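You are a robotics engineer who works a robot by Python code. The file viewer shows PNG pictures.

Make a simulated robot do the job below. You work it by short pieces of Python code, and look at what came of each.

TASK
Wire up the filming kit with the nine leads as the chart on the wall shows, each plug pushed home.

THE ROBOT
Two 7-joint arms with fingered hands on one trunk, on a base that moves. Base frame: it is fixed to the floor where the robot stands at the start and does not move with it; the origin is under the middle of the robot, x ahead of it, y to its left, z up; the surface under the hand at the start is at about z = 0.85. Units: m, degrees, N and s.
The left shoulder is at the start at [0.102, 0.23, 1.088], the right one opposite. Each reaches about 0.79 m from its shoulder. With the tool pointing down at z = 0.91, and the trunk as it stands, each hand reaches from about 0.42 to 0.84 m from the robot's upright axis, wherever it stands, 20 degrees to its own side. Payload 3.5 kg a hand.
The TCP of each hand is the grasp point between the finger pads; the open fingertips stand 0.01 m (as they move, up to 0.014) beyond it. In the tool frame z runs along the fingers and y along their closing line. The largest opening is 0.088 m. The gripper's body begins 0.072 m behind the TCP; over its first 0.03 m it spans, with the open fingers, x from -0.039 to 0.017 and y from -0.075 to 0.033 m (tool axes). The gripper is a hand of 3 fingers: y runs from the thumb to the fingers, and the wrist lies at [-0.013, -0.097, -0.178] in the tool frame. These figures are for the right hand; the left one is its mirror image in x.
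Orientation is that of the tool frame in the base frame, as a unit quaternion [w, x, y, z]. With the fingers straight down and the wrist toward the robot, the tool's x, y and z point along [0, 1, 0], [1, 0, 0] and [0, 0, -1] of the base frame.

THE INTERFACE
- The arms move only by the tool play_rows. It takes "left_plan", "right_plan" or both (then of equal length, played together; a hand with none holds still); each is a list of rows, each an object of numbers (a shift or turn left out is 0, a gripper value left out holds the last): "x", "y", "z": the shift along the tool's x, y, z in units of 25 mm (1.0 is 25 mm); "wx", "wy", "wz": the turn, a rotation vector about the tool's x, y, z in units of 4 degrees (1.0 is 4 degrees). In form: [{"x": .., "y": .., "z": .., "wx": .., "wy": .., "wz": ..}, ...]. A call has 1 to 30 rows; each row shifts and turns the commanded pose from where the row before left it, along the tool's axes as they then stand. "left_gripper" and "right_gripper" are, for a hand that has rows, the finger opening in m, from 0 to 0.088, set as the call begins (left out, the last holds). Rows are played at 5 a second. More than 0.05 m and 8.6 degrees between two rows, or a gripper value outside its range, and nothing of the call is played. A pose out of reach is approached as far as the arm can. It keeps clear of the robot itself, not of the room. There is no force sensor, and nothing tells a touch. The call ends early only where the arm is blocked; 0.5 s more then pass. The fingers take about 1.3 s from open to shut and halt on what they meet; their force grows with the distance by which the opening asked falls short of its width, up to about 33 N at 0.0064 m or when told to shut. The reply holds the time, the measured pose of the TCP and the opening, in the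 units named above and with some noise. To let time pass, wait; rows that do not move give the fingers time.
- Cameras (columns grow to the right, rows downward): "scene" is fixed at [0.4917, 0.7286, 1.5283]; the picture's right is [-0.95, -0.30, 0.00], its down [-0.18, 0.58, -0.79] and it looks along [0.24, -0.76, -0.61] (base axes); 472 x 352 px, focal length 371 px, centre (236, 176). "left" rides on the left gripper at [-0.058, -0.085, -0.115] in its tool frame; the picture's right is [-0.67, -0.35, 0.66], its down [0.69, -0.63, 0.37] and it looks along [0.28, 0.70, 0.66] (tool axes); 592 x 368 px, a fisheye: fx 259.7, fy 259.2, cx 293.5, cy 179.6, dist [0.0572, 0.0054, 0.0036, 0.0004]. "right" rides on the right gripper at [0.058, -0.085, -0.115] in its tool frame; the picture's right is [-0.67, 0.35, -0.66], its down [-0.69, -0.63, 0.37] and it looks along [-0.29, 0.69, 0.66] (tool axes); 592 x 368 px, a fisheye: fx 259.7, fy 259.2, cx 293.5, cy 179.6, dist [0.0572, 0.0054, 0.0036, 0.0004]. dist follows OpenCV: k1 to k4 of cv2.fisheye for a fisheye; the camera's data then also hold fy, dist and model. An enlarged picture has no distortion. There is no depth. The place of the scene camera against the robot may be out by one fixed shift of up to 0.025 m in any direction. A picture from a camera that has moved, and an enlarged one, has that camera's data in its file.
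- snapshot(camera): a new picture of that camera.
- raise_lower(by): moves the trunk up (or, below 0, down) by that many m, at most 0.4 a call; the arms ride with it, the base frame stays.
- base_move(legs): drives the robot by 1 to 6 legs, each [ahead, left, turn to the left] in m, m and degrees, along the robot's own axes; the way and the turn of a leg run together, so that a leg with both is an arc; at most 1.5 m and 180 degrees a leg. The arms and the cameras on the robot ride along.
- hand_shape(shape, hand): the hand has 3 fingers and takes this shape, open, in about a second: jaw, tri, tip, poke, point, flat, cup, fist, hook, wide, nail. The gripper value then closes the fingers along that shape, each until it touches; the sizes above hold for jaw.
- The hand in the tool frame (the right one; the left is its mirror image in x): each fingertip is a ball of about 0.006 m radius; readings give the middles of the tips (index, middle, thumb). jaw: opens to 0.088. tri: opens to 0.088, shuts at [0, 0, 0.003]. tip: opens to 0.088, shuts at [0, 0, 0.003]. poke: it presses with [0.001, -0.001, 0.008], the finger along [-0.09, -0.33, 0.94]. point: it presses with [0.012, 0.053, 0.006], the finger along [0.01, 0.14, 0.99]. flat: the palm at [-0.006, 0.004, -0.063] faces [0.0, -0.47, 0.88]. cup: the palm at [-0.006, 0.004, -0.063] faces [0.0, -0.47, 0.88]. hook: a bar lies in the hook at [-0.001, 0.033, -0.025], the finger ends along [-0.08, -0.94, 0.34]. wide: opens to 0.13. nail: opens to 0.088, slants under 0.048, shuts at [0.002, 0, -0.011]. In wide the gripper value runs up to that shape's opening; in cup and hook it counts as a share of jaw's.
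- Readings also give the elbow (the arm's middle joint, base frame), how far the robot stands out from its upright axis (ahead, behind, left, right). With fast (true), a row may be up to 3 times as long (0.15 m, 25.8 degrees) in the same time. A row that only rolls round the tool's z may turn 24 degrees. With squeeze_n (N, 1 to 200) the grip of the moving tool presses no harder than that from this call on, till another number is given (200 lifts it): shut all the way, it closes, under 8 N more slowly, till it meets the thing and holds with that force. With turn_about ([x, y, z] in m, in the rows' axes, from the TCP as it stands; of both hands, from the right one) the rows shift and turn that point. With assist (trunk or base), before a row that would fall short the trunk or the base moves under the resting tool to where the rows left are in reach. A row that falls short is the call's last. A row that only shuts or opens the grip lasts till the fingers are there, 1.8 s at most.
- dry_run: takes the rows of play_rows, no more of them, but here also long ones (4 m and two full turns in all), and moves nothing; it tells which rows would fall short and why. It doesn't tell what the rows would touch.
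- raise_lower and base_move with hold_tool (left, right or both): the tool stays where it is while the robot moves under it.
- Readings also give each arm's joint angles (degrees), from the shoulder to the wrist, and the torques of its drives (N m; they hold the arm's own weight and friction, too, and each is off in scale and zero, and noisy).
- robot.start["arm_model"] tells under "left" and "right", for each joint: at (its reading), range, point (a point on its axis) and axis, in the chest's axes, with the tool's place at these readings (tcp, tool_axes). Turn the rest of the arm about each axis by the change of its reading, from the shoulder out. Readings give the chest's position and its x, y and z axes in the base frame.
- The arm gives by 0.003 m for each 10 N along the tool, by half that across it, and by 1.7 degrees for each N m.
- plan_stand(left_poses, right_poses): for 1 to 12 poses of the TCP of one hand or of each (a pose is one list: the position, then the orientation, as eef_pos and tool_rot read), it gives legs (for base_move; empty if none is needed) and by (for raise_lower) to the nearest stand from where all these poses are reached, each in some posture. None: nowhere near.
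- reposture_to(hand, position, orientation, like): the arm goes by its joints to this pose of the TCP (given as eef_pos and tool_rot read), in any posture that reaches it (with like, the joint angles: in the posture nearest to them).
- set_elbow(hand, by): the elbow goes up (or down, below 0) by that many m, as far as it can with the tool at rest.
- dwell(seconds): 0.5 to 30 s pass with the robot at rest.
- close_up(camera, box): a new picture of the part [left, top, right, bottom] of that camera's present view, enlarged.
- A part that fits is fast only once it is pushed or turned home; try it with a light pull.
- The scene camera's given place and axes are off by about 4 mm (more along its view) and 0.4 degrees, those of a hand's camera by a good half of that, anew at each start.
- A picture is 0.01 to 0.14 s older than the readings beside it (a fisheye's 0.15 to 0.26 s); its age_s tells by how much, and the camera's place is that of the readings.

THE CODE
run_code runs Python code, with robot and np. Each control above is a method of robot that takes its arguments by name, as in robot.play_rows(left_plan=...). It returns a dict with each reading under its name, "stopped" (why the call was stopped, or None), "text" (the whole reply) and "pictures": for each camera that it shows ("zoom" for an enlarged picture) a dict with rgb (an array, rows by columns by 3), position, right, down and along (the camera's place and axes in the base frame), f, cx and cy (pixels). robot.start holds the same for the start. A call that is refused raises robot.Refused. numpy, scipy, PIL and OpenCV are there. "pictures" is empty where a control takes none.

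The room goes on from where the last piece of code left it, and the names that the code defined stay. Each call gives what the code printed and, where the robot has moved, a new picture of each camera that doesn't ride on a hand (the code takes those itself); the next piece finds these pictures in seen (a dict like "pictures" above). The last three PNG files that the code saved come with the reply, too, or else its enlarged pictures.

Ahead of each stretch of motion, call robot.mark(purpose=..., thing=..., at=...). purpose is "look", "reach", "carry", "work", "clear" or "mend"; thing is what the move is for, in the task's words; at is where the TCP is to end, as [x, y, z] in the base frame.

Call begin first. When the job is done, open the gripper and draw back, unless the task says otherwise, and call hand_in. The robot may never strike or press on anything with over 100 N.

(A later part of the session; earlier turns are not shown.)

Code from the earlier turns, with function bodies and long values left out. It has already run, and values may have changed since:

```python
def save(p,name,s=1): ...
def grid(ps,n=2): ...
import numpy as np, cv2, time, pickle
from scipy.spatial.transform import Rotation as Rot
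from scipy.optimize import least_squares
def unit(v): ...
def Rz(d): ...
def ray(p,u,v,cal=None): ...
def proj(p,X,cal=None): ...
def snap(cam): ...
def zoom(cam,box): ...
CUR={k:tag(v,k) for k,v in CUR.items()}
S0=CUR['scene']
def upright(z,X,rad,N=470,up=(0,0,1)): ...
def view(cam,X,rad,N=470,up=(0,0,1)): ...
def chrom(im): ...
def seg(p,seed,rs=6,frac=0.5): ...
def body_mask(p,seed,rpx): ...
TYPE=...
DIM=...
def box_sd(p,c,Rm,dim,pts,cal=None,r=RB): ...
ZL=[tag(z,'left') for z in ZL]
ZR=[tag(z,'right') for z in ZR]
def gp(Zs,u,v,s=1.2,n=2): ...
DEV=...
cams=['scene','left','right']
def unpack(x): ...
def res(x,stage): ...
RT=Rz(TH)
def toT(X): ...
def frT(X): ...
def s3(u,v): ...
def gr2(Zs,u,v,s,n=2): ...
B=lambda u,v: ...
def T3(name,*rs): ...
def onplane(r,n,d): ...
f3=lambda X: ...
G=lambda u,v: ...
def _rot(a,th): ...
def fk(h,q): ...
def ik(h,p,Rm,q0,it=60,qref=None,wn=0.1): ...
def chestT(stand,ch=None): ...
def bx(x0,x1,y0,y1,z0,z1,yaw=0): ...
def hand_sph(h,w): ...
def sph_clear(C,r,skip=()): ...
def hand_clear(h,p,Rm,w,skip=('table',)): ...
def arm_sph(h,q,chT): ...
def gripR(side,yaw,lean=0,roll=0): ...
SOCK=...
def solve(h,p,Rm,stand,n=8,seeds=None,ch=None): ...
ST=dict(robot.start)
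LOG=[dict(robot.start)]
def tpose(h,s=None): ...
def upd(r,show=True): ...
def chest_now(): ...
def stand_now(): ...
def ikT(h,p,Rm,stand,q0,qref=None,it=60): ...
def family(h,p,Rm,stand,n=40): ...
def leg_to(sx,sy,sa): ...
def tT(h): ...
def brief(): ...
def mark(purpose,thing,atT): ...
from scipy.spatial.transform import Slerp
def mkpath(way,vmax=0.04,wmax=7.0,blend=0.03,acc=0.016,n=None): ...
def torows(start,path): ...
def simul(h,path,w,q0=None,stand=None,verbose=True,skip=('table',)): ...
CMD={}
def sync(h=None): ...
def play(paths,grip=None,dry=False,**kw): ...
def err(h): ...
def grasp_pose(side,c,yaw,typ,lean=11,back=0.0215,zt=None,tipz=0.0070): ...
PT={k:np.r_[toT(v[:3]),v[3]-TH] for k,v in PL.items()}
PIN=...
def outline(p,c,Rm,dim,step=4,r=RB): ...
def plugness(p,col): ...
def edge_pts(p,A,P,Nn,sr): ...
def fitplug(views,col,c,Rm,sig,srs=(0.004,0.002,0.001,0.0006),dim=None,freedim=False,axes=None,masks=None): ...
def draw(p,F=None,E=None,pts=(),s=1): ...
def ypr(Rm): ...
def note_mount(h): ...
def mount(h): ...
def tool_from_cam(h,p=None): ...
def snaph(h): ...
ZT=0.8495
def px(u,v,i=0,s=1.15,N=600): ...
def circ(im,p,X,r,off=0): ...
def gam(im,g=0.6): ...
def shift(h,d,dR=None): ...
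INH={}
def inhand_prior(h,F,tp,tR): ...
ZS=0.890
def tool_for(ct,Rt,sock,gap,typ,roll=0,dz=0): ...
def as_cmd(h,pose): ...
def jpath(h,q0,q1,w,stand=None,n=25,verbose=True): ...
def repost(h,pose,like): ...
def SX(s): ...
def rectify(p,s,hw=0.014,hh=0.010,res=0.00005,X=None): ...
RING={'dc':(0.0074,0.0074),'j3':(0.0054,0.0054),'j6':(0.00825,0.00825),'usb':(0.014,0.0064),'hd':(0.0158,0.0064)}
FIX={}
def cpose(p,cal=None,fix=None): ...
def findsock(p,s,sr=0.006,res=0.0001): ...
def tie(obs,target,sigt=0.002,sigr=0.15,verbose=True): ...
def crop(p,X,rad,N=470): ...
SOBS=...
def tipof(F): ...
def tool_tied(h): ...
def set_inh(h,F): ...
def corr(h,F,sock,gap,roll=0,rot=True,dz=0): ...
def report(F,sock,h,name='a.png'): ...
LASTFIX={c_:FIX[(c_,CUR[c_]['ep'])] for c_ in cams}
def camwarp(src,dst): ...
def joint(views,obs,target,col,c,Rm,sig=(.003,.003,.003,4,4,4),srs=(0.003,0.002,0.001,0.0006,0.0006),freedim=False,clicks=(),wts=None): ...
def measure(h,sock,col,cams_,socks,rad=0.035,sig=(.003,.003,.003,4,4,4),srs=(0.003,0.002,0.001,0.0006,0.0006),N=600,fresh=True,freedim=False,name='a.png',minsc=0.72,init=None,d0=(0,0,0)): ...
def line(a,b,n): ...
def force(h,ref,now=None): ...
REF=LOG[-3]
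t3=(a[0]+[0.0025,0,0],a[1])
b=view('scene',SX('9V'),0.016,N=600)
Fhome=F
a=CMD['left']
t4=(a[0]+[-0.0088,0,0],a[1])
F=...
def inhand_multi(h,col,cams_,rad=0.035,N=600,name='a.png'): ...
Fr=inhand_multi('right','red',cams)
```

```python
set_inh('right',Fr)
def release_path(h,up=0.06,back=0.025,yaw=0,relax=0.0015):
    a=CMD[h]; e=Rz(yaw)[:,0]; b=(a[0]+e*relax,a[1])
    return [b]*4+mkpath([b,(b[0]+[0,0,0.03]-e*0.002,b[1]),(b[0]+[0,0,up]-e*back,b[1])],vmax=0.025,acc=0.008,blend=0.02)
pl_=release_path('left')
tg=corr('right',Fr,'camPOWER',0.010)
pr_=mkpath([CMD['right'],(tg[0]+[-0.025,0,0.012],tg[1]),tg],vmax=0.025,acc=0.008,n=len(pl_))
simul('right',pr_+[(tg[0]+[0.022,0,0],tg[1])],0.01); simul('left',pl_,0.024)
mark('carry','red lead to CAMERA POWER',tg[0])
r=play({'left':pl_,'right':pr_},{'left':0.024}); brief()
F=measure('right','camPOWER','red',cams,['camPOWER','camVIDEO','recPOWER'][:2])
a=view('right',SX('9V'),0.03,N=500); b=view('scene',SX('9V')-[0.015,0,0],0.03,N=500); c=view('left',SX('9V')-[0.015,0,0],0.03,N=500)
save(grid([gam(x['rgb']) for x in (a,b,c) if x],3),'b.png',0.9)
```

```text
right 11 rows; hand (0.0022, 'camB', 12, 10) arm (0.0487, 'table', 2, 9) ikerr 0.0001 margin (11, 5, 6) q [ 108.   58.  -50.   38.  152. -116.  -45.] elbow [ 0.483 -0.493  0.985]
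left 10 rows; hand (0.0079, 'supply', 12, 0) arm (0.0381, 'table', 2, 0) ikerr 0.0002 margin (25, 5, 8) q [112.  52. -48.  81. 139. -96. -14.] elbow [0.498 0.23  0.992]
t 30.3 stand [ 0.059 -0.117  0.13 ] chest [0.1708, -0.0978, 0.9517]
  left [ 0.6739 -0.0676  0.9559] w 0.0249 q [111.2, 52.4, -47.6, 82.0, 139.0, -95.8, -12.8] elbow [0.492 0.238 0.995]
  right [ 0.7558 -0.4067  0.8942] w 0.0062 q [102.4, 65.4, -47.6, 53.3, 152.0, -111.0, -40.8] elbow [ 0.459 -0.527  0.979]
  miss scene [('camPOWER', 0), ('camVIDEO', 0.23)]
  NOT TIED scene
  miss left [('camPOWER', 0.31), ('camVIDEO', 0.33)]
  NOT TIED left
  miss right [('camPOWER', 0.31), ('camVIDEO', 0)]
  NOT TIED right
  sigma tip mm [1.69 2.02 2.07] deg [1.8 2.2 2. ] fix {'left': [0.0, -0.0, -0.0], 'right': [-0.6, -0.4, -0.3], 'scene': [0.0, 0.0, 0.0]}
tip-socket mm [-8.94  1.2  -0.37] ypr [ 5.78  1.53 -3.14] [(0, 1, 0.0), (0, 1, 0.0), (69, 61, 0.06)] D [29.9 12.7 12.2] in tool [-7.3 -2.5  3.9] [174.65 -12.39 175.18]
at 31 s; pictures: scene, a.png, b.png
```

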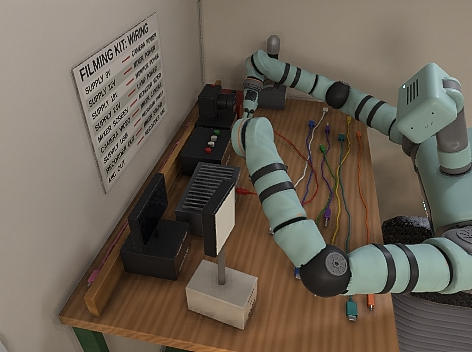

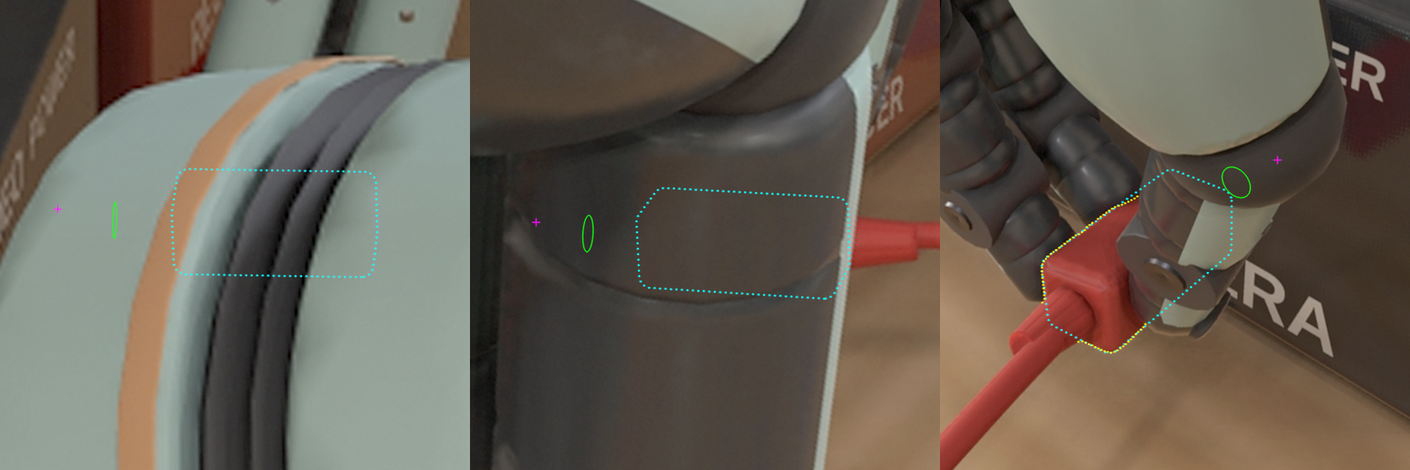

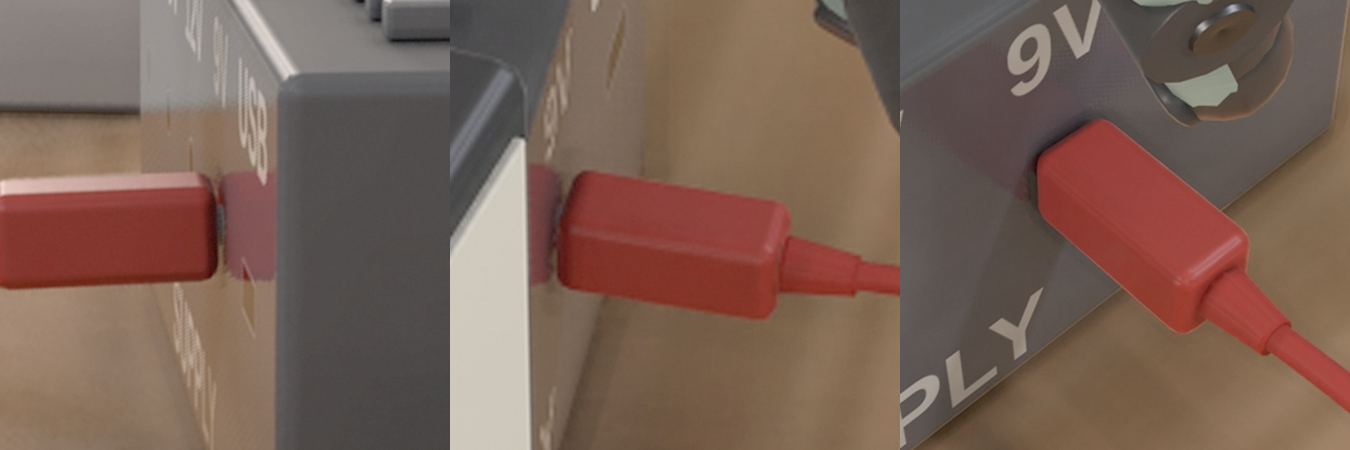

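```python
def body_spheres(poses,qs,ws,stand=None):
    C=[];r=[];c=chestT(stand or stand_now())
    for h in poses:
        s=hand_sph(h,ws[h])[:-1]; C.append(poses[h][0]+s[:,:3]@poses[h][1].T); r.append(s[:,3])
        a,b,P=arm_sph(h,qs[h],c); u=np.linspace(0,1,12)[:,None]; C+= [P[1]*(1-u)+P[3]*u,P[3]*(1-u)+P[5]*u]; r+=[np.full(12,0.06),np.linspace(0.06,0.05,12)]
    C.append([c[0]+c[1]@[0.02,0,0.27]]); r.append([0.11])
    return np.vstack(C),np.concatenate(r)
def camera_at(h,pose):
    t,Rm=mount(h); return pose[0]+pose[1]@t,pose[1]@Rm
def sight(o,X,C,r,skip=0.012):
    """angular clearance (m at the blocker) of the line from o to X"""
    d=X-o; Ln=np.linalg.norm(d); d=d/Ln; t=np.clip((C-o)@d,0,Ln); cl=(np.linalg.norm(o+t[:,None]*d-C,axis=1)-r).min()
    pts=o+np.arange(0.02,Ln-0.06,0.008)[:,None]*d
    return round(float(min(cl,sph_clear(pts,np.zeros(len(pts)),('table',))[0])),4)
def pix(h,pose,X):
    t,Rc=camera_at(h,pose); c=Rc.T@(X-t); r=np.hypot(c[0],c[1]); th=np.arctan2(r,c[2]); td=th*(1+0.0572*th**2+0.0054*th**4)
    return np.array([293.5+259.7*td*c[0]/r,179.6+259.2*td*c[1]/r]).round()
SC=cpose(S0)[0]
def vis(h,hpose,hq,o,opose,oq,sock,ow=0.04,stand=None):
    """can the scene camera and the other hand's camera see the plug of hand h at its socket?"""
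    C,r=body_spheres({h:hpose,o:opose},{h:hq,o:oq},{h:0.008,o:ow},stand); e=Rz(SOCK[sock][2])[:,0]; Xs=[SX(sock)-e*0.003,SX(sock)-e*0.010]
    oc=camera_at(o,opose)[0]; d=SX(sock)-oc
    return dict(scene=[sight(SC,X,C,r) for X in Xs],other=[sight(oc,X,C,r) for X in Xs],px=pix(o,opose,Xs[0]).tolist(),dist=round(np.linalg.norm(d),2),graze=round(np.degrees(np.arcsin(d@e/np.linalg.norm(d)))),elev=round(np.degrees(np.arcsin(-d[2]/np.linalg.norm(d)))))
qnow=lambda h:np.radians(ST[h+'_joint angles'])
print(vis('right',tT('right'),qnow('right'),'left',tT('left'),qnow('left'),'camPOWER',0.025))
for p,yaw in (([0.60,0.03,0.95],30),([0.58,0.06,0.95],40),([0.56,0.09,0.95],45),([0.56,0.09,0.95],25),([0.54,0.125,0.92],40),([0.58,0.0,0.93],35)):
    pose=(np.array(p),gripR('L',yaw,11)); q=simul('left',mkpath([CMD['left'],pose]),0.04,verbose=False)
    print(p,yaw,vis('right',tT('right'),qnow('right'),'left',pose,q,'camPOWER'))
```

```text
{'scene': [-0.0076, -0.0112], 'other': [-0.0052, -0.0044], 'px': [229.0, 162.0], 'dist': np.float64(0.51), 'graze': 22, 'elev': 19}
[0.6, 0.03, 0.95] 30 {'scene': [0.0141, 0.0113], 'other': [0.0088, 0.0043], 'px': [253.0, 39.0], 'dist': np.float64(0.59), 'graze': 32, 'elev': 16}
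[0.58, 0.06, 0.95] 40 {'scene': [0.0141, 0.0113], 'other': [0.0082, 0.0039], 'px': [272.0, 3.0], 'dist': np.float64(0.61), 'graze': 33, 'elev': 16}
[0.56, 0.09, 0.95] 45 {'scene': [0.0141, 0.0113], 'other': [0.008, 0.0039], 'px': [281.0, -16.0], 'dist': np.float64(0.64), 'graze': 34, 'elev': 15}
[0.56, 0.09, 0.95] 25 {'scene': [0.0141, 0.0113], 'other': [0.0095, 0.0052], 'px': [235.0, 53.0], 'dist': np.float64(0.66), 'graze': 31, 'elev': 14}
[0.54, 0.125, 0.92] 40 {'scene': [0.0141, 0.0113], 'other': [0.0094, 0.0047], 'px': [255.0, -9.0], 'dist': np.float64(0.68), 'graze': 33, 'elev': 11}
[0.58, 0.0, 0.93] 35 {'scene': [0.0141, 0.0113], 'other': [0.0069, 0.0032], 'px': [249.0, 33.0], 'dist': np.float64(0.56), 'graze': 36, 'elev': 15}
at 31 s; pictures: none, as the robot has not moved
```

```python
pose=(np.array([0.60,0.04,0.95]),gripR('L',20,11)); path=mkpath([CMD['left'],pose]); simul('left',path,0.04)
mark('reach','blue lead',pose[0]); r=play({'left':path},{'left':0.045})
def SX(s): return np.array([SOCK[s][0],SOCK[s][1],ZS]) if isinstance(s,str) else np.array(s)
DEV.update({'monitor':['monPOWER','monVIDEO'],'lampd':['lamp'],'micd':['mic']})
DEVOF={s:d for d,l in DEV.items() for s in l}
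MRES=0.0002; MASTER={}
def face_grid(dev):
    l=DEV[dev]; Rs=Rz(SOCK[l[0]][2]); a=np.arange(-0.034,(len(l)-1)*0.0382+0.034,MRES); b=np.arange(-0.034,0.043,MRES); A,B=np.meshgrid(a,b)
    return SX(l[0])-A[...,None]*Rs[:,1]-B[...,None]*Rs[:,2]
def face_img(p,dev):
    G=face_grid(dev); m=proj(p,G.reshape(-1,3)).reshape(*G.shape[:2],2).astype(np.float32); g=p['rgb'][...,1:].astype(np.float32).mean(-1)
    px=MRES*p['f']/np.linalg.norm(cpose(p)[0]-G.mean((0,1)))
    if px>1.3: g=cv2.GaussianBlur(g,(0,0),0.35*px)
    return cv2.remap(g,m[...,0],m[...,1],cv2.INTER_CUBIC)
def make_master(dev,p,socks=None):
    key=(p['cam'],p['ep']); old=FIX.pop(key,None); ob=[]
    for s in socks or DEV[dev]:
        uv,sc=findsock(p,s)
        if sc>0.6: ob.append((p,s,uv))
    tie(ob,ob[len(ob)//2][1]); im=face_img(p,dev); FIX.pop(key)
    if old is not None: FIX[key]=old
    return im
def nrm(im): return np.clip((im-np.percentile(im,20))/(np.percentile(im,99.5)-np.percentile(im,20)),-0.3,1.1)
ims=[]
for dev,ps in (('supply',(ZL[0],ZR[0])),('mixer',(ZL[1],ZR[1])),('camera',(ZL[2],ZR[2])),('rec',(ZL[2],ZR[2]))):
    ms=[make_master(dev,p) for p in ps]; MASTER[dev]=ms
    ims.append(np.hstack([np.dstack([np.clip(nrm(ms[0])*200+40,0,255),np.clip(nrm(ms[1])*200+40,0,255),np.clip(nrm(ms[1])*200+40,0,255)])]).astype(np.uint8))
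save(grid([ims[0],ims[1],np.hstack(ims[2:])],1),'a.png',1.0)
```

```text
left 7 rows; hand (0.0449, 'supply', 12, 0) arm (0.0536, 'table', 2, 0) ikerr 0.0001 margin (26, 5, 0) q [107.  81. -47. 113. 132. -87.  15.] elbow [0.406 0.347 1.014]
  tie left ['24V', '19V', '12V', '9V', 'USB'] [0.4 0.1 0.1] [ 0.   -0.02  0.  ] res [-0.  -0.  -0.  -0.   0.   0.   0.  -0.  -0.1  0. ]
  tie right ['24V', '19V', '12V', '9V', 'USB'] [ 1.2  0.9 -0.3] [-0.   -0.03 -0.02] res [ 0.2  0.1  0.1  0.1 -0.1 -0.1 -0.1  0.  -0.  -0.2]
  tie left ['mxSCREEN', 'mxPOWER', 'mxSOUND', 'mxCAMERA'] [0.4 0.  0.3] [ 0.01 -0.03 -0.02] res [-0.1 -0.1  0.1 -0.  -0.1 -0.   0.2  0.1]
  tie right ['mxSCREEN', 'mxPOWER', 'mxSOUND', 'mxCAMERA'] [0.7 0.2 0.1] [ 0.02 -0.04 -0.01] res [ 0.2  0.   0.1  0.1 -0.1 -0.2 -0.1  0.1]
  tie left ['camVIDEO', 'camPOWER'] [ 0.3 -0.1  0.4] [ 0.01 -0.03 -0.02] res [-0.3 -0.2  0.2  0.1]
  tie right ['camVIDEO', 'camPOWER'] [0.5 0.1 0.3] [ 0.01 -0.04  0.  ] res [ 0.2 -0.  -0.1 -0. ]
  tie left ['recPOWER', 'recOUT', 'recMIC'] [ 1.1 -6.4 -4.6] [-0.3   0.13  0.63] res [ 3.5  1.   0.5 -0.3 -3.7 -0.6]
  tie right ['recPOWER', 'recOUT'] [ 1.  -0.4 -0.2] [-0.12 -0.03  0.12] res [-0.7  2.2  0.5 -1.5]
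at 33 s; pictures: scene, a.png
```

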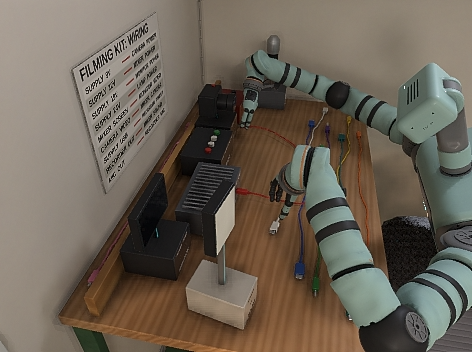

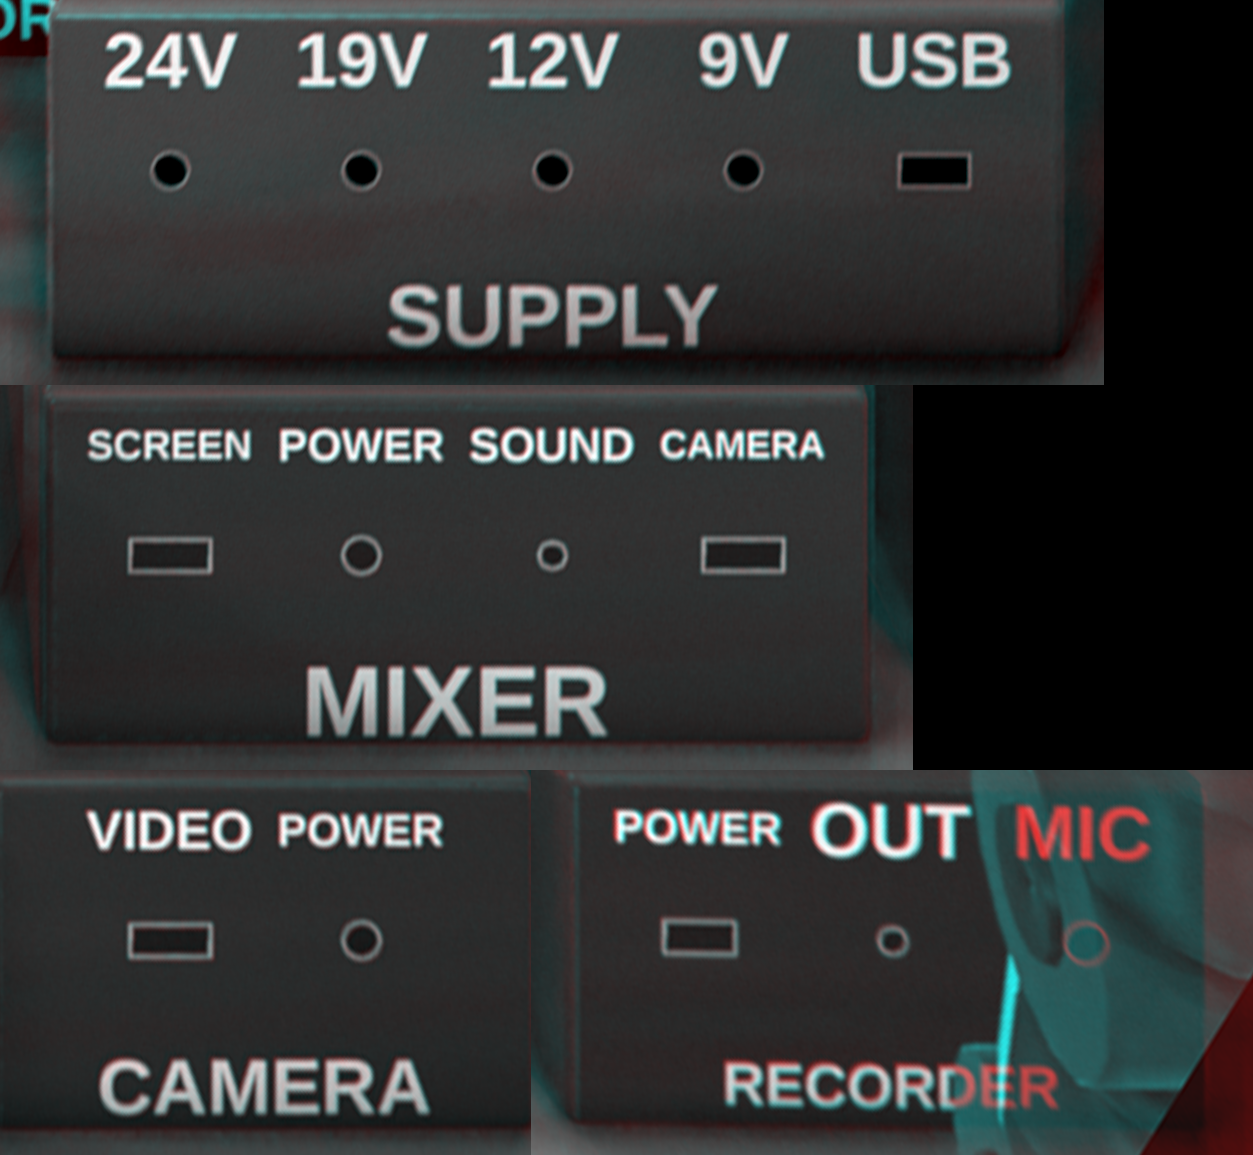

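```python
RING.update({'hd':(0.0165,0.007),'usb':(0.0143,0.0069),'dc':(0.0076,0.0076),'j3':(0.0058,0.0058),'j6':(0.0087,0.0087)})
def setdev(dev,x,y,a):
    for i,s in enumerate(DEV[dev]): SOCK[s]=(x+np.sin(np.radians(a))*0.0382*i,y-np.cos(np.radians(a))*0.0382*i,a)
setdev('rec',.7962,-.5146,-1.6)
ms=[make_master('rec',p) for p in (ZL[2],ZR[2])]; MASTER['rec']=[ms[0]]
MAS={d:np.mean([nrm(m) for m in ms_],0).astype(np.float32) for d,ms_ in MASTER.items()}
def patches(dev,hw=22,hh=30):
    M=MAS[dev]; out=[]; gx=cv2.Sobel(M,cv2.CV_32F,1,0);gy=cv2.Sobel(M,cv2.CV_32F,0,1)
    for v in (60,170,318):
        for u in range(70,M.shape[1]-70,16):
            s=np.s_[v-hh-(8 if v!=170 else 0):v+hh+(8 if v!=170 else 0),u-hw:u+hw]
            T_=np.array([[np.sum(gx[s]**2),np.sum(gx[s]*gy[s])],[np.sum(gx[s]*gy[s]),np.sum(gy[s]**2)]])
            if np.linalg.eigvalsh(T_)[0]>(40 if v!=170 else 8): out.append((u,v,s))
    return out
def face_obs(p,dev,sr=0.005,thr=0.86):
    im=face_img(p,dev); M=MAS[dev]; G=face_grid(dev); k=int(sr/MRES); pad=np.pad(im,k); hits=[]
    for u,v,s in patches(dev):
        W=pad[s[0].start:s[0].stop+2*k,s[1].start:s[1].stop+2*k]
        if W.std()<1: continue
        C=cv2.matchTemplate(W,M[s],cv2.TM_CCOEFF_NORMED); j,i=np.unravel_index(C.argmax(),C.shape)
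        if C[j,i]<thr or not(0<i<2*k and 0<j<2*k): continue
        if (W[j:j+M[s].shape[0],i:i+M[s].shape[1]]<=0.5).mean()>0.01: continue
        di=0.5*(C[j,i-1]-C[j,i+1])/(C[j,i-1]-2*C[j,i]+C[j,i+1]); dj=0.5*(C[j-1,i]-C[j+1,i])/(C[j-1,i]-2*C[j,i]+C[j+1,i])
        hits.append((u,v,i+di-k,j+dj-k,C[j,i]))
    if not hits: return []
    H=np.array(hits); n=[(np.linalg.norm(H[:,2:4]-h[2:4],axis=1)<3+0.012*np.linalg.norm(H[:,:2]-h[:2],axis=1)) for h in H]; H=H[max(n,key=lambda m:H[m,4].sum())]
    Rs=Rz(SOCK[DEV[dev][0]][2])
    return [(p,G[int(u),int(v)] if False else G[int(v),int(u)],proj(p,G[int(v),int(u)]-MRES*(du*Rs[:,1]+dv_*Rs[:,2]))) for u,v,du,dv_,_ in H]
def tie(obs,target,sigt=0.002,sigr=0.15,verbose=True):
    key=(obs[0][0]['cam'],obs[0][0]['ep'])
    def res(f):
        FIX[key]=f; r=[]
        for p,s,uv in obs:
            d=np.linalg.norm(cpose(p)[0]-SX(s)); sg=np.hypot(0.00005+d*0.00012,0.004*np.linalg.norm(SX(s)-SX(target)))*(1 if isinstance(s,str) else 1.5)
            r+=list((proj(p,SX(s))-uv)*d/p['f']/sg)
        return np.r_[r,f[:3]/sigt,f[3:]/np.radians(sigr)]
    s=least_squares(res,np.zeros(6),x_scale=1e-3,loss='soft_l1',f_scale=2); FIX[key]=s.x
    if verbose: print('  tie',key[0],[o[1] for o in obs if isinstance(o[1],str)],sum(not isinstance(o[1],str) for o in obs),'patches',(s.x[:3]*1000).round(1),np.degrees(s.x[3:]).round(2),'rms',np.sqrt(np.mean(s.fun[:-6]**2)).round(2))
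    return s.x
def tie_cam(c_,sock,v=None,minsc=0.72):
    dev=DEVOF[sock]; ob=[]; w=view(c_,SX(sock)-[0,0,0.004],0.056,N=700)
    if w is None: return []
    if dev in MAS: ob+=face_obs(w,dev,sr=0.005 if c_!='scene' else 0.008)
    if len(ob)>=2: tie(ob,sock,sigt=0.002 if c_!='scene' else 0.004,verbose=False); ob=face_obs(w,dev,sr=0.0015,thr=0.84)
    for s in DEV[dev]:
        if np.linalg.norm(SX(s)-SX(sock))>0.08: continue
        p=v if (s==sock and v is not None) else w
        uv,sc=findsock(p,s,sr=0.0015 if len(ob)>=2 else (0.006 if c_!='scene' else 0.010))
        if sc>(minsc if c_!='scene' else minsc-0.1): ob.append((p,s,uv))
    if ob: tie(ob,sock,sigt=0.002 if c_!='scene' else 0.004); SOBS.extend(ob)
    else: print('  NOT TIED',c_)
    return ob
def measure(h,sock,col,cams_,rad=0.033,sig=(.003,.003,.003,3,2,2),srs=(0.003,0.002,0.001,0.0006,0.0006),N=600,fresh=True,freedim=False,name='a.png',init=None,d0=(0,0,0)):
    if fresh:
        for c_ in cams_:
            snaph(c_) if c_!='scene' else snap(c_)
    V={};obs=[]
    for c_ in cams_:
        key=(c_,CUR[c_]['ep'])
        if key not in FIX and c_ in LASTFIX: FIX[key]=LASTFIX[c_]*np.array([1,1,1,0,0,0])*(1 if c_=='scene' else 0.5)
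    tp,tR=tool_tied(h); c=tp+tR@INH[h][0] if init is None else init[0]
    ctr=(c-Rz(SOCK[sock][2])[:,0]*0.015+SX(sock))/2; rad=max(rad,np.linalg.norm(c-SX(sock))/2+0.018)
    for c_ in cams_:
        v=view(c_,ctr,rad,N=N)
        if v is None: print('  no view',c_); continue
        obs+=tie_cam(c_,sock,v); V[c_]=v
    tp,tR=tool_tied(h); c=tp+tR@INH[h][0]; Rp=tR@INH[h][1]
    if init is not None: c,Rp=init
    F=joint(list(V.values()),obs,sock,col,c+d0,Rp,sig,srs,freedim); F['V']=V; report(F,sock,h,name)
    for c_ in V:
        if any(o[0]['cam']==c_ for o in obs): LASTFIX[c_]=FIX[(c_,CUR[c_]['ep'])]
    return F
LASTFIX['scene']=np.array([0.0003,-0.0018,0.0006,0,0,0]); LASTFIX['right']=np.zeros(6)
F=measure('right','camPOWER','red',cams)
```

```text
tie left ['recPOWER', 'recOUT', 'recMIC'] [ 0.3 -1.  -0.2] [-0.05 -0.01  0.06] res [ 0.4  0.  -0.   0.  -0.3 -0.1]
  tie right ['recPOWER', 'recOUT'] [ 0.5 -0.1  0.3] [-0.02 -0.04  0.02] res [ 0.   0.3  0.  -0.2]
  tie scene [] 5 patches [-0.4 -0.6  0.9] [-0.03 -0.01 -0.02] rms 0.16
  tie left ['camPOWER'] 0 patches [ 1.5  1.1 -0.6] [ 0.05 -0.    0.11] rms 0.04
  tie right [] 10 patches [ 0.6  1.9 -0.6] [ 0.01 -0.04  0.01] rms 0.17
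  sigma tip mm [0.12 0.31 0.21] deg [1.1 0.4 0.6] fix {'left': [2.2, -0.1, -0.8], 'right': [0.6, 1.9, -0.6], 'scene': [-0.1, -1.6, 0.3]}
tip-socket mm [-8.56  1.37 -0.65] ypr [ 1.85  1.3  -2.57] [(40, 37, 0.05), (43, 42, 0.1), (65, 61, 0.05)] D [29.9 12.7 12.2] in tool [-6.3 -3.8  3.9] [178.65 -12.12 175.1 ]
at 33 s; pictures: a.png
```

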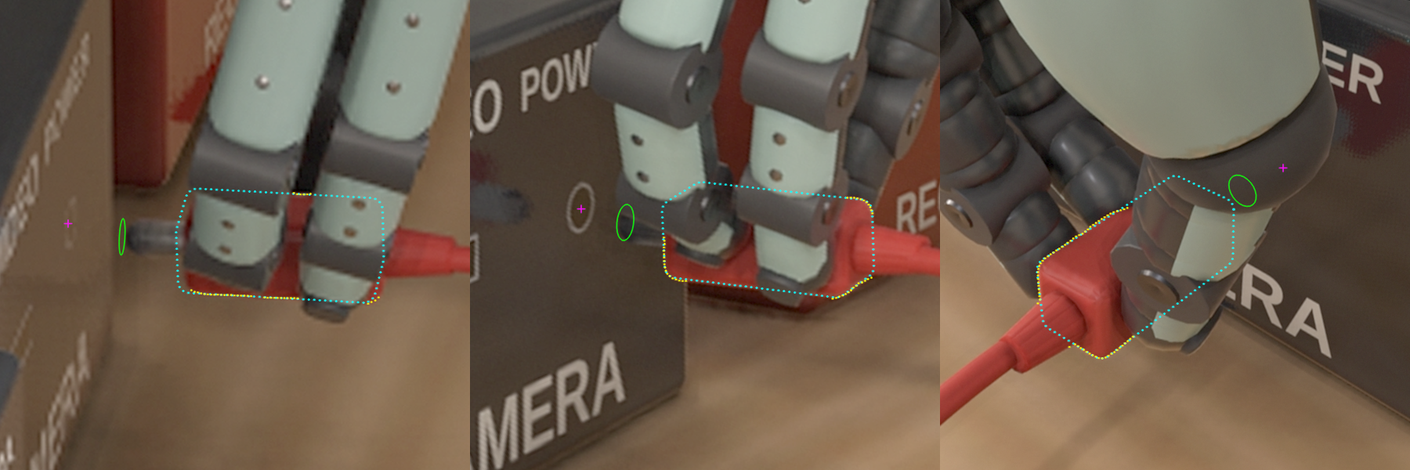

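```python
REFS={}
def enter(h,F,sock,thing,depth=0.0045,roll=None,dz=0):
    set_inh(h,F); REFS[h]=LOG[-1] if h+'_joint torques' in LOG[-1] else dict(ST); Rs=Rz(SOCK[sock][2])
    gap=-(Rs.T@(tipof(F)-SX(sock)))[0]
    if roll is None: roll=0 if TYPE[F['col']] in('usb','hd') else ypr(Rs.T@F['R'])[2]
    t1=corr(h,F,sock,min(gap,0.003),roll=roll,dz=dz); t2=corr(h,F,sock,-depth,roll=roll,dz=dz)
    mark('work',thing,t2[0]); n=int(np.clip(np.linalg.norm(t1[0]-CMD[h][0])/0.004+1.5,2,8))
    r=play({h:line(CMD[h],t1,n)+[t1]+line(t1,t2,4)}); print('force',force(h,REFS[h]))
enter('right',F,'camPOWER','red plug into CAMERA POWER')
F=measure('right','camPOWER','red',cams,srs=(0.002,0.001,0.0006,0.0006))
```

```text
force [ 4.  -1.  -0.7]
  tie scene [] 1 patches [-0.3 -0.6  0.8] [-0.03  0.   -0.01] rms 0.02
  tie left [] 41 patches [1.3 2.6 0.1] [-0.08 -0.04  0.03] rms 0.32
  tie right [] 5 patches [-0.8  2.1  0.5] [0.03 0.01 0.03] rms 0.1
  sigma tip mm [0.11 0.32 0.17] deg [1.1 0.3 0.5] fix {'left': [1.1, 2.8, 0.2], 'right': [-0.3, 2.5, -0.2], 'scene': [-0.5, 0.5, 1.4]}
tip-socket mm [1.6  0.12 0.01] ypr [-1.88  0.04 -0.34] [(53, 51, 0.07), (49, 49, 0.03), (62, 60, 0.04)] D [29.9 12.7 12.2] in tool [-5.3 -3.3  4.9] [-179.25  -11.9   176.64]
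at 35 s; pictures: scene, a.png
```

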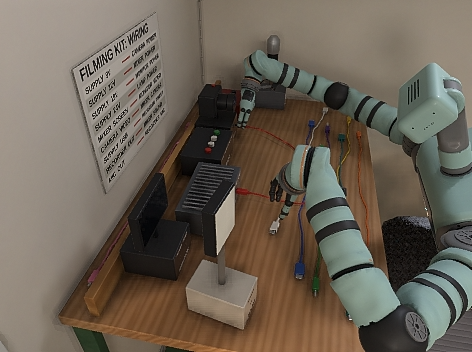

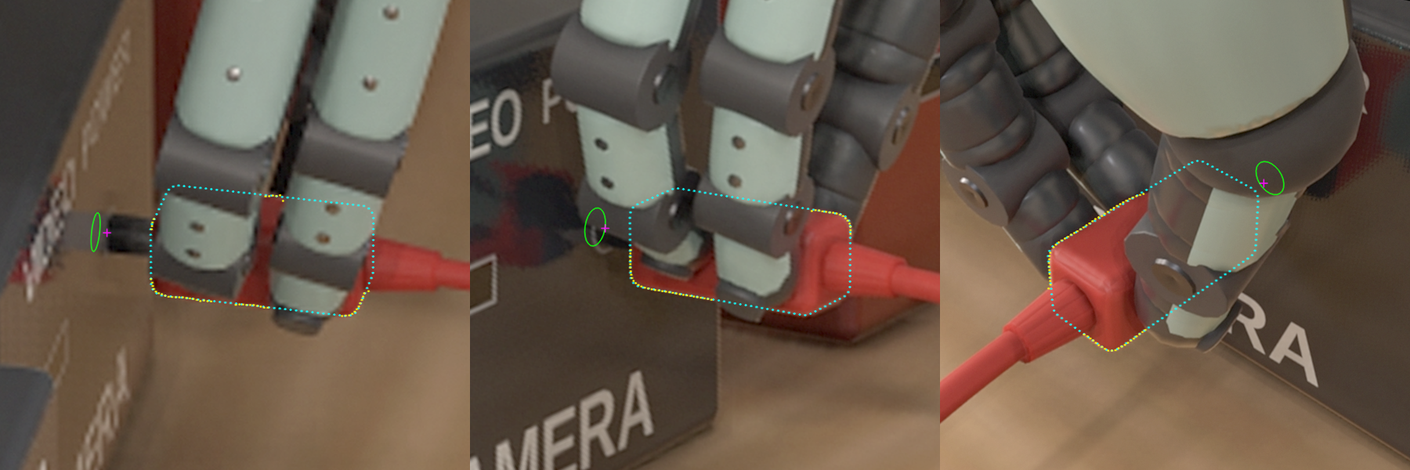

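```python
def push(h,sock,d,n=None,hold=1):
    a=CMD[h]; t=(a[0]+Rz(SOCK[sock][2])[:,0]*d,a[1]); n=n or max(2,int(abs(d)/0.0022+0.5))
    r=play({h:line(a,t,n)+[t]*hold}); print('force',force(h,REFS[h]),'err',err(h)[0])
def homepose(F,sock,depth):
    Rs=Rz(SOCK[sock][2]); return SX(sock)+Rs[:,0]*(depth-F['D'][0]/2-PIN[TYPE[F['col']]][2]),F['R']
set_inh('right',F); push('right','camPOWER',0.0112)
F=measure('right','camPOWER','red',cams,srs=(0.002,0.001,0.0006,0.0006),init=homepose(F,'camPOWER',0.0085))
```

```text
force [17.4 -0.6 -0. ] err [-3.7 -0.4  1.4]
  tie scene [] 1 patches [-0.4 -0.6  0.9] [-0.03  0.   -0.01] rms 0.02
  NOT TIED left
  tie right [] 4 patches [-0.3  0.6  0.1] [0.01 0.   0.  ] rms 0.18
  sigma tip mm [0.17 0.36 0.25] deg [1.1 0.3 0.5] fix {'left': [3.5, 1.4, 1.0], 'right': [0.2, 1.0, -0.5], 'scene': [-0.6, 0.6, 1.7]}
tip-socket mm [ 8.7  -0.12  0.35] ypr [-3.01  0.92 -0.69] [(59, 57, 0.08), (41, 38, 0.04), (64, 61, 0.03)] D [29.9 12.7 12.2] in tool [-2.8 -3.1  4. ] [-178.08  -12.65  176.08]
at 36 s; pictures: scene, a.png
```

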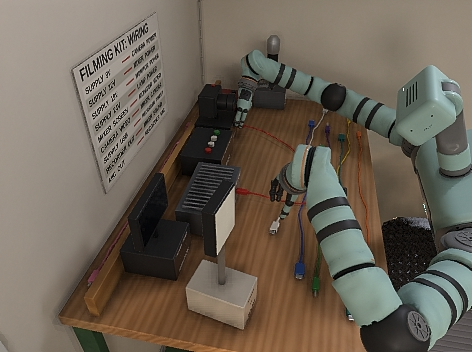

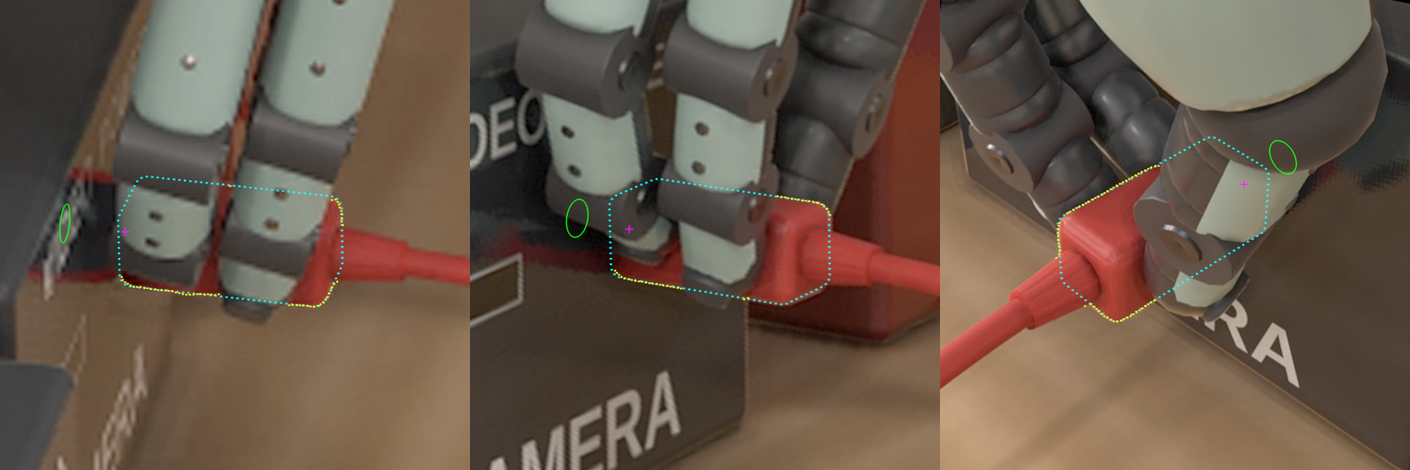

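```python
def tie_cam(c_,sock,v=None,minsc=0.72):
    dev=DEVOF[sock]; ob=[]; w=view(c_,SX(sock)-[0,0,0.004],0.056,N=700)
    if w is None: return []
    d=unit(SX(sock)-cpose(w)[0]); sr=float(np.clip(0.0045/max(abs(d@Rz(SOCK[sock][2])[:,0]),0.1),0.005,0.014))
    if dev in MAS: ob+=face_obs(w,dev,sr=sr)
    if len(ob)>=2: tie(ob,sock,sigt=0.002 if c_!='scene' else 0.004,verbose=False); ob=face_obs(w,dev,sr=0.002,thr=0.82)
    for s in DEV[dev]:
        if np.linalg.norm(SX(s)-SX(sock))>0.08: continue
        p=v if (s==sock and v is not None) else w
        uv,sc=findsock(p,s,sr=0.002 if len(ob)>=2 else sr)
        if sc>(minsc if c_!='scene' else minsc-0.1): ob.append((p,s,uv))
    if ob: tie(ob,sock,sigt=0.002 if c_!='scene' else 0.004); SOBS.extend(ob)
    else: print('  NOT TIED',c_)
    return ob
mark('work','red plug in CAMERA POWER, light pull',CMD['right'][0]-[0.0085,0,0])
push('right','camPOWER',-0.0085,n=3)
F=measure('right','camPOWER','red',cams,srs=(0.002,0.001,0.0006,0.0006),init=homepose(F,'camPOWER',0.0085))
```

```text
force [-6.7  1.3 -1.1] err [ 1.1 -1.6 -1.4]
  tie scene [] 5 patches [-0.4 -0.9  0.9] [-0.03  0.   -0.02] rms 0.28
  tie left [] 39 patches [ 2.4  2.1 -0.9] [ 0.01 -0.06  0.05] rms 0.33
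  tie right [] 4 patches [0.5 2.1 1.4] [ 0.04 -0.02  0.01] rms 0.15
  sigma tip mm [0.11 0.39 0.19] deg [1.1 0.4 0.7] fix {'left': [2.3, 2.3, -0.8], 'right': [0.7, 2.3, 1.0], 'scene': [-0.1, -1.9, 0.3]}
tip-socket mm [ 8.75 -0.96 -0.22] ypr [-2.75 -0.34 -1.64] [(44, 40, 0.1), (38, 37, 0.04), (64, 57, 0.11)] D [29.9 12.7 12.2] in tool [-4.9 -3.2  4.6] [-178.61  -11.55  175.2 ]
at 37 s; pictures: scene, a.png
```

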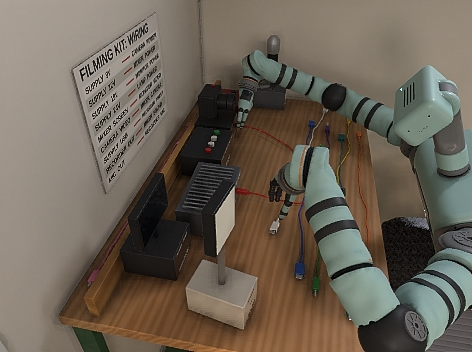

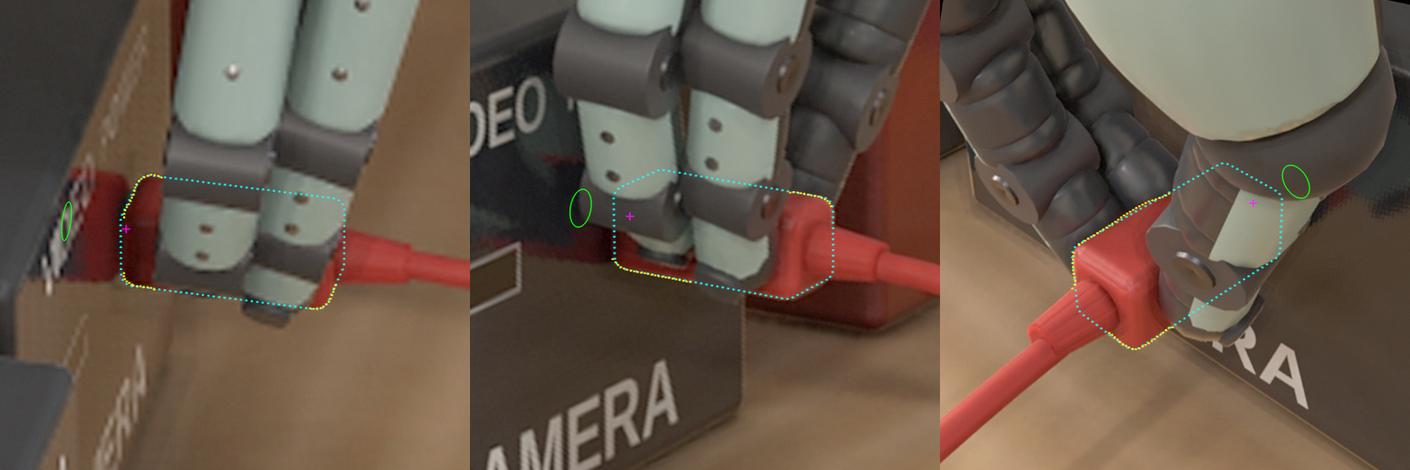

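```python
def topmap(ps,x0=0.33,x1=1.02,y0=-0.76,y1=0.36,res=0.0008,z=None):
    z=ZT+0.003 if z is None else z; Y,X=np.meshgrid(np.arange(y1,y0,-res),np.arange(x1,x0,-res)); P=np.stack([X,Y,np.full_like(X,z)],-1).reshape(-1,3); out=np.zeros((*X.shape,3),np.uint8)
    for p in ps:
        m=proj(p,P).reshape(*X.shape,2).astype(np.float32); H,W=p['rgb'].shape[:2]; t,Rc=cpose(p); fr=((P-t)@Rc[:,2]).reshape(X.shape)>0.01
        ok=(m[...,0]>1)&(m[...,0]<W-2)&(m[...,1]>1)&(m[...,1]<H-2)&fr; im=cv2.remap(p['rgb'],m[...,0],m[...,1],cv2.INTER_CUBIC); out[ok]=im[ok]
    out=gam(out,0.75)
    for x in np.arange(np.ceil(x0*10)/10,x1,0.1):
        v=int((x1-x)/res); cv2.line(out,(0,v),(12,v),(255,255,0),1); cv2.putText(out,'%.1f'%x,(14,v+4),0,0.45,(255,255,0),1)
    for y in np.arange(np.ceil(y0*10)/10,y1,0.1):
        u=int((y1-y)/res); cv2.line(out,(u,0),(u,12),(255,255,0),1); cv2.putText(out,'%.1f'%y,(u-14,26),0,0.45,(255,255,0),1)
    return out
def scene_map(**kw):
    snap('scene'); ps=[CUR['scene']]+[zoom('scene',b) for b in ([200,210,390,352],[190,150,310,240],[270,150,390,240],[190,90,300,172],[270,90,380,172])]
    return topmap(ps,**kw)
save(scene_map(),'a.png')
save(np.vstack([topmap([CUR['left'],zoom('left',[200,0,560,300])],x1=0.85),topmap([CUR['right'],zoom('right',[20,0,330,330])],x1=0.85)]),'b.png')
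```

```text
at 37 s; pictures: a.png, b.png
```

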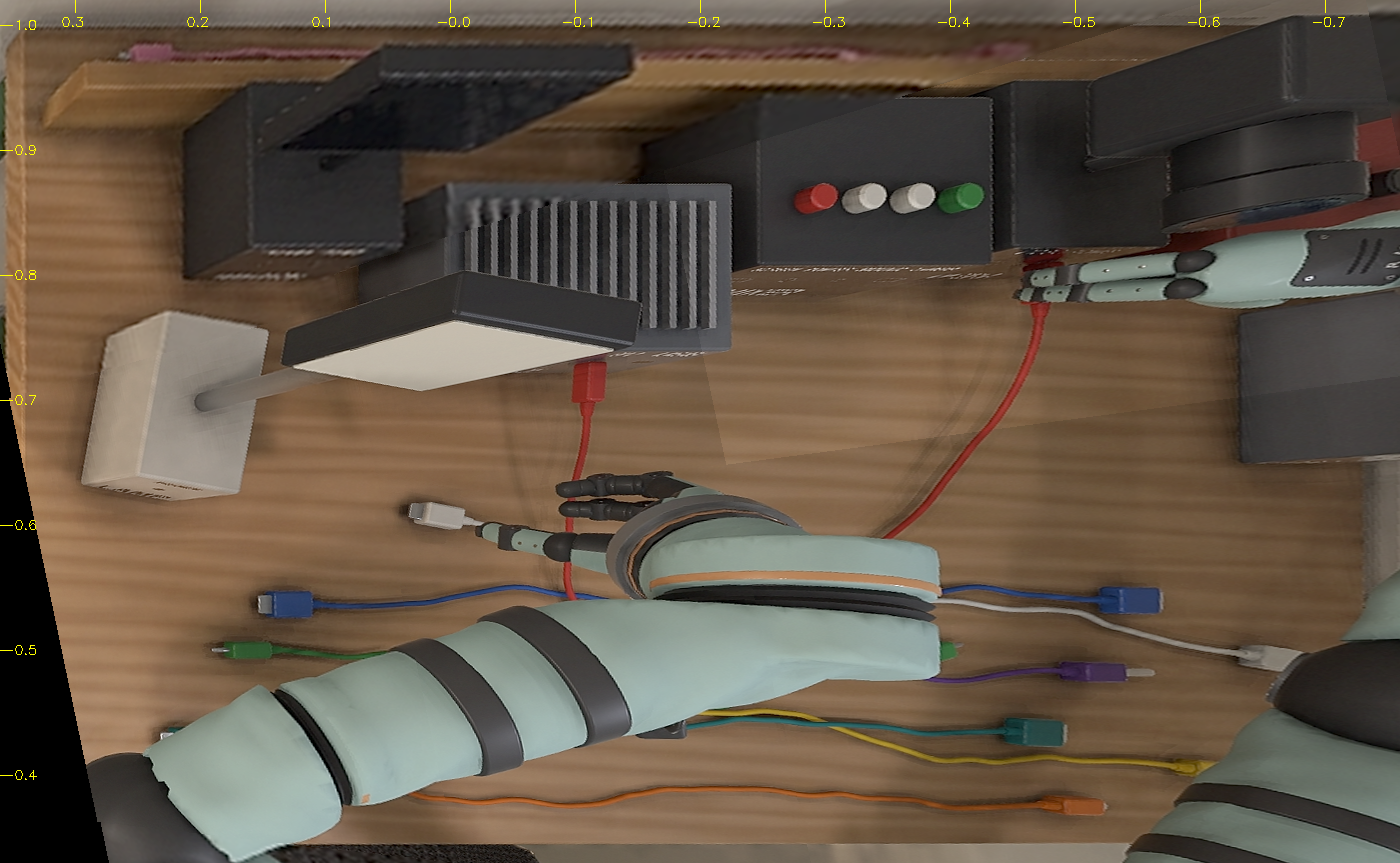

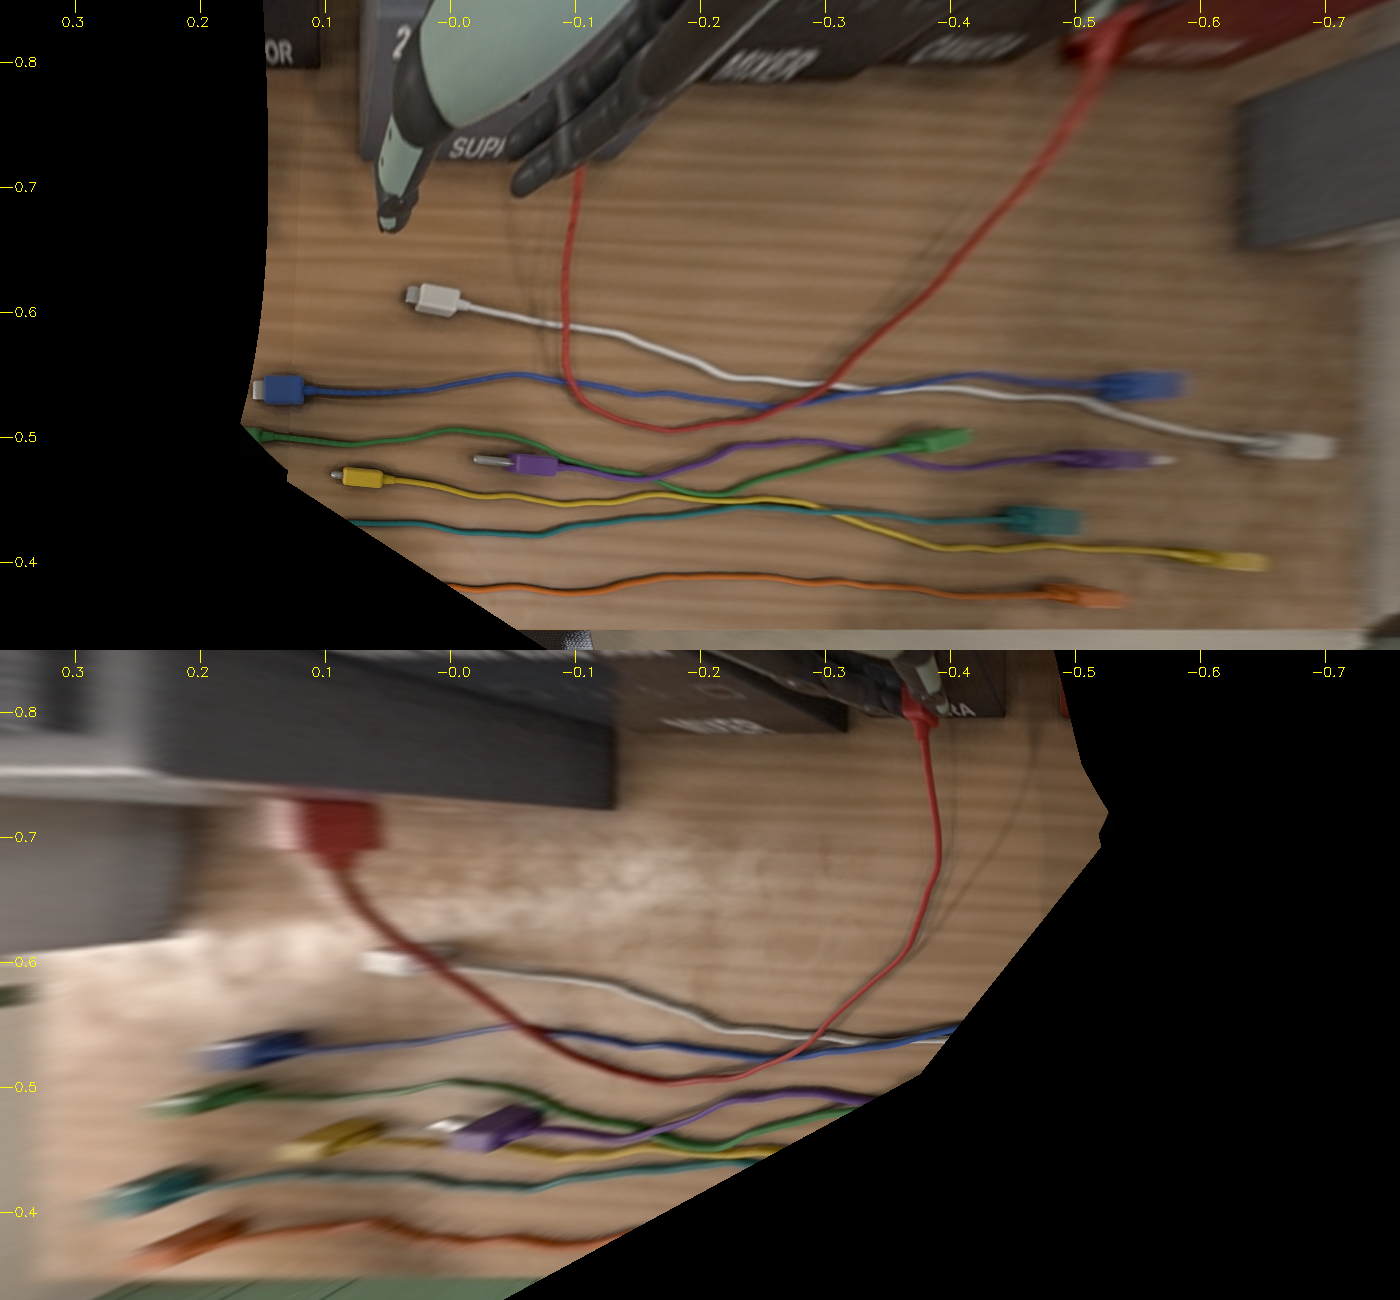

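```python
ZT=0.8505
def grasp_pose(side,c,yaw,typ,lean=11,back=0.0222,tcpz=None,rev=False):
    Rm=gripR(side,yaw,lean); tip=np.array([c[0],c[1],0])+Rz(yaw)@[DIM[typ][0]/2-back,0,0]; p=tip-Rm@[0,0,0.003]
    p[2]=(0.8612+max(0,DIM[typ][2]-0.0125)/2) if tcpz is None else tcpz
    return p,Rm
def slerp(R0,R1,u): return Slerp([0,1],Rot.from_matrix([R0,R1]))(u).as_matrix()
sync('left')
gL=grasp_pose('L',PT['blueL'],PT['blueL'][3],'hd'); gR_=grasp_pose('R',PT['blueR'],PT['blueR'][3],'hd')
rel=release_path('right',up=0.06,back=0.03); a=CMD['right']
b=(a[0]+[0.0015,0,0],a[1])
pr_=[b]*4+mkpath([b,(b[0]+[-0.003,0,0.03],b[1]),(b[0]+[-0.05,-0.01,0.09],slerp(b[1],gR_[1],0.1)),(gR_[0]+[0.01,0.005,0.11],slerp(b[1],gR_[1],0.95)),(gR_[0]+[0,0,0.06],gR_[1])],acc=0.01)
pl_=mkpath([CMD['left'],(gL[0]+[0,0,0.06],gL[1])],n=len(pr_))
qr=simul('right',pr_,0.03); ql=simul('left',pl_,0.04)
simul('right',[gR_],0.03,q0=qr); simul('left',[gL],0.03,q0=ql)
play({'left':pl_+[gL],'right':pr_+[gR_]},dry=True)
```

```text
right 23 rows; hand (0.0063, 'camB', 12, 0) arm (0.0457, 'wallR', 5, 16) ikerr 0.0001 margin (13, 5, 6) q [ 96. 127. -54. 127. 115. -80.  54.] elbow [ 0.184 -0.624  1.063]
left 23 rows; hand (0.0976, 'lampB', 14, 22) arm (0.073, 'table', 2, 0) ikerr 0.0002 margin (6, 4, 20) q [ 124.   94.  -65.  138.  123. -115.  107.] elbow [0.345 0.372 1.055]
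right 1 rows; hand (0.12, 'micB', 15, 0) arm (0.0526, 'wallR', 5, 0) ikerr 0.0002 margin (12, 4, 0) q [ 93. 128. -64. 132. 101. -67.  56.] elbow [ 0.183 -0.624  1.062]
left 1 rows; hand (0.0951, 'lampB', 15, 0) arm (0.0902, 'table', 2, 0) ikerr 0.0001 margin (0, 4, 0) q [ 115.   94.  -68.  144.  110. -108.  109.] elbow [0.349 0.377 1.036]
DRY every row is in reach
left
at 37 s; pictures: scene
```

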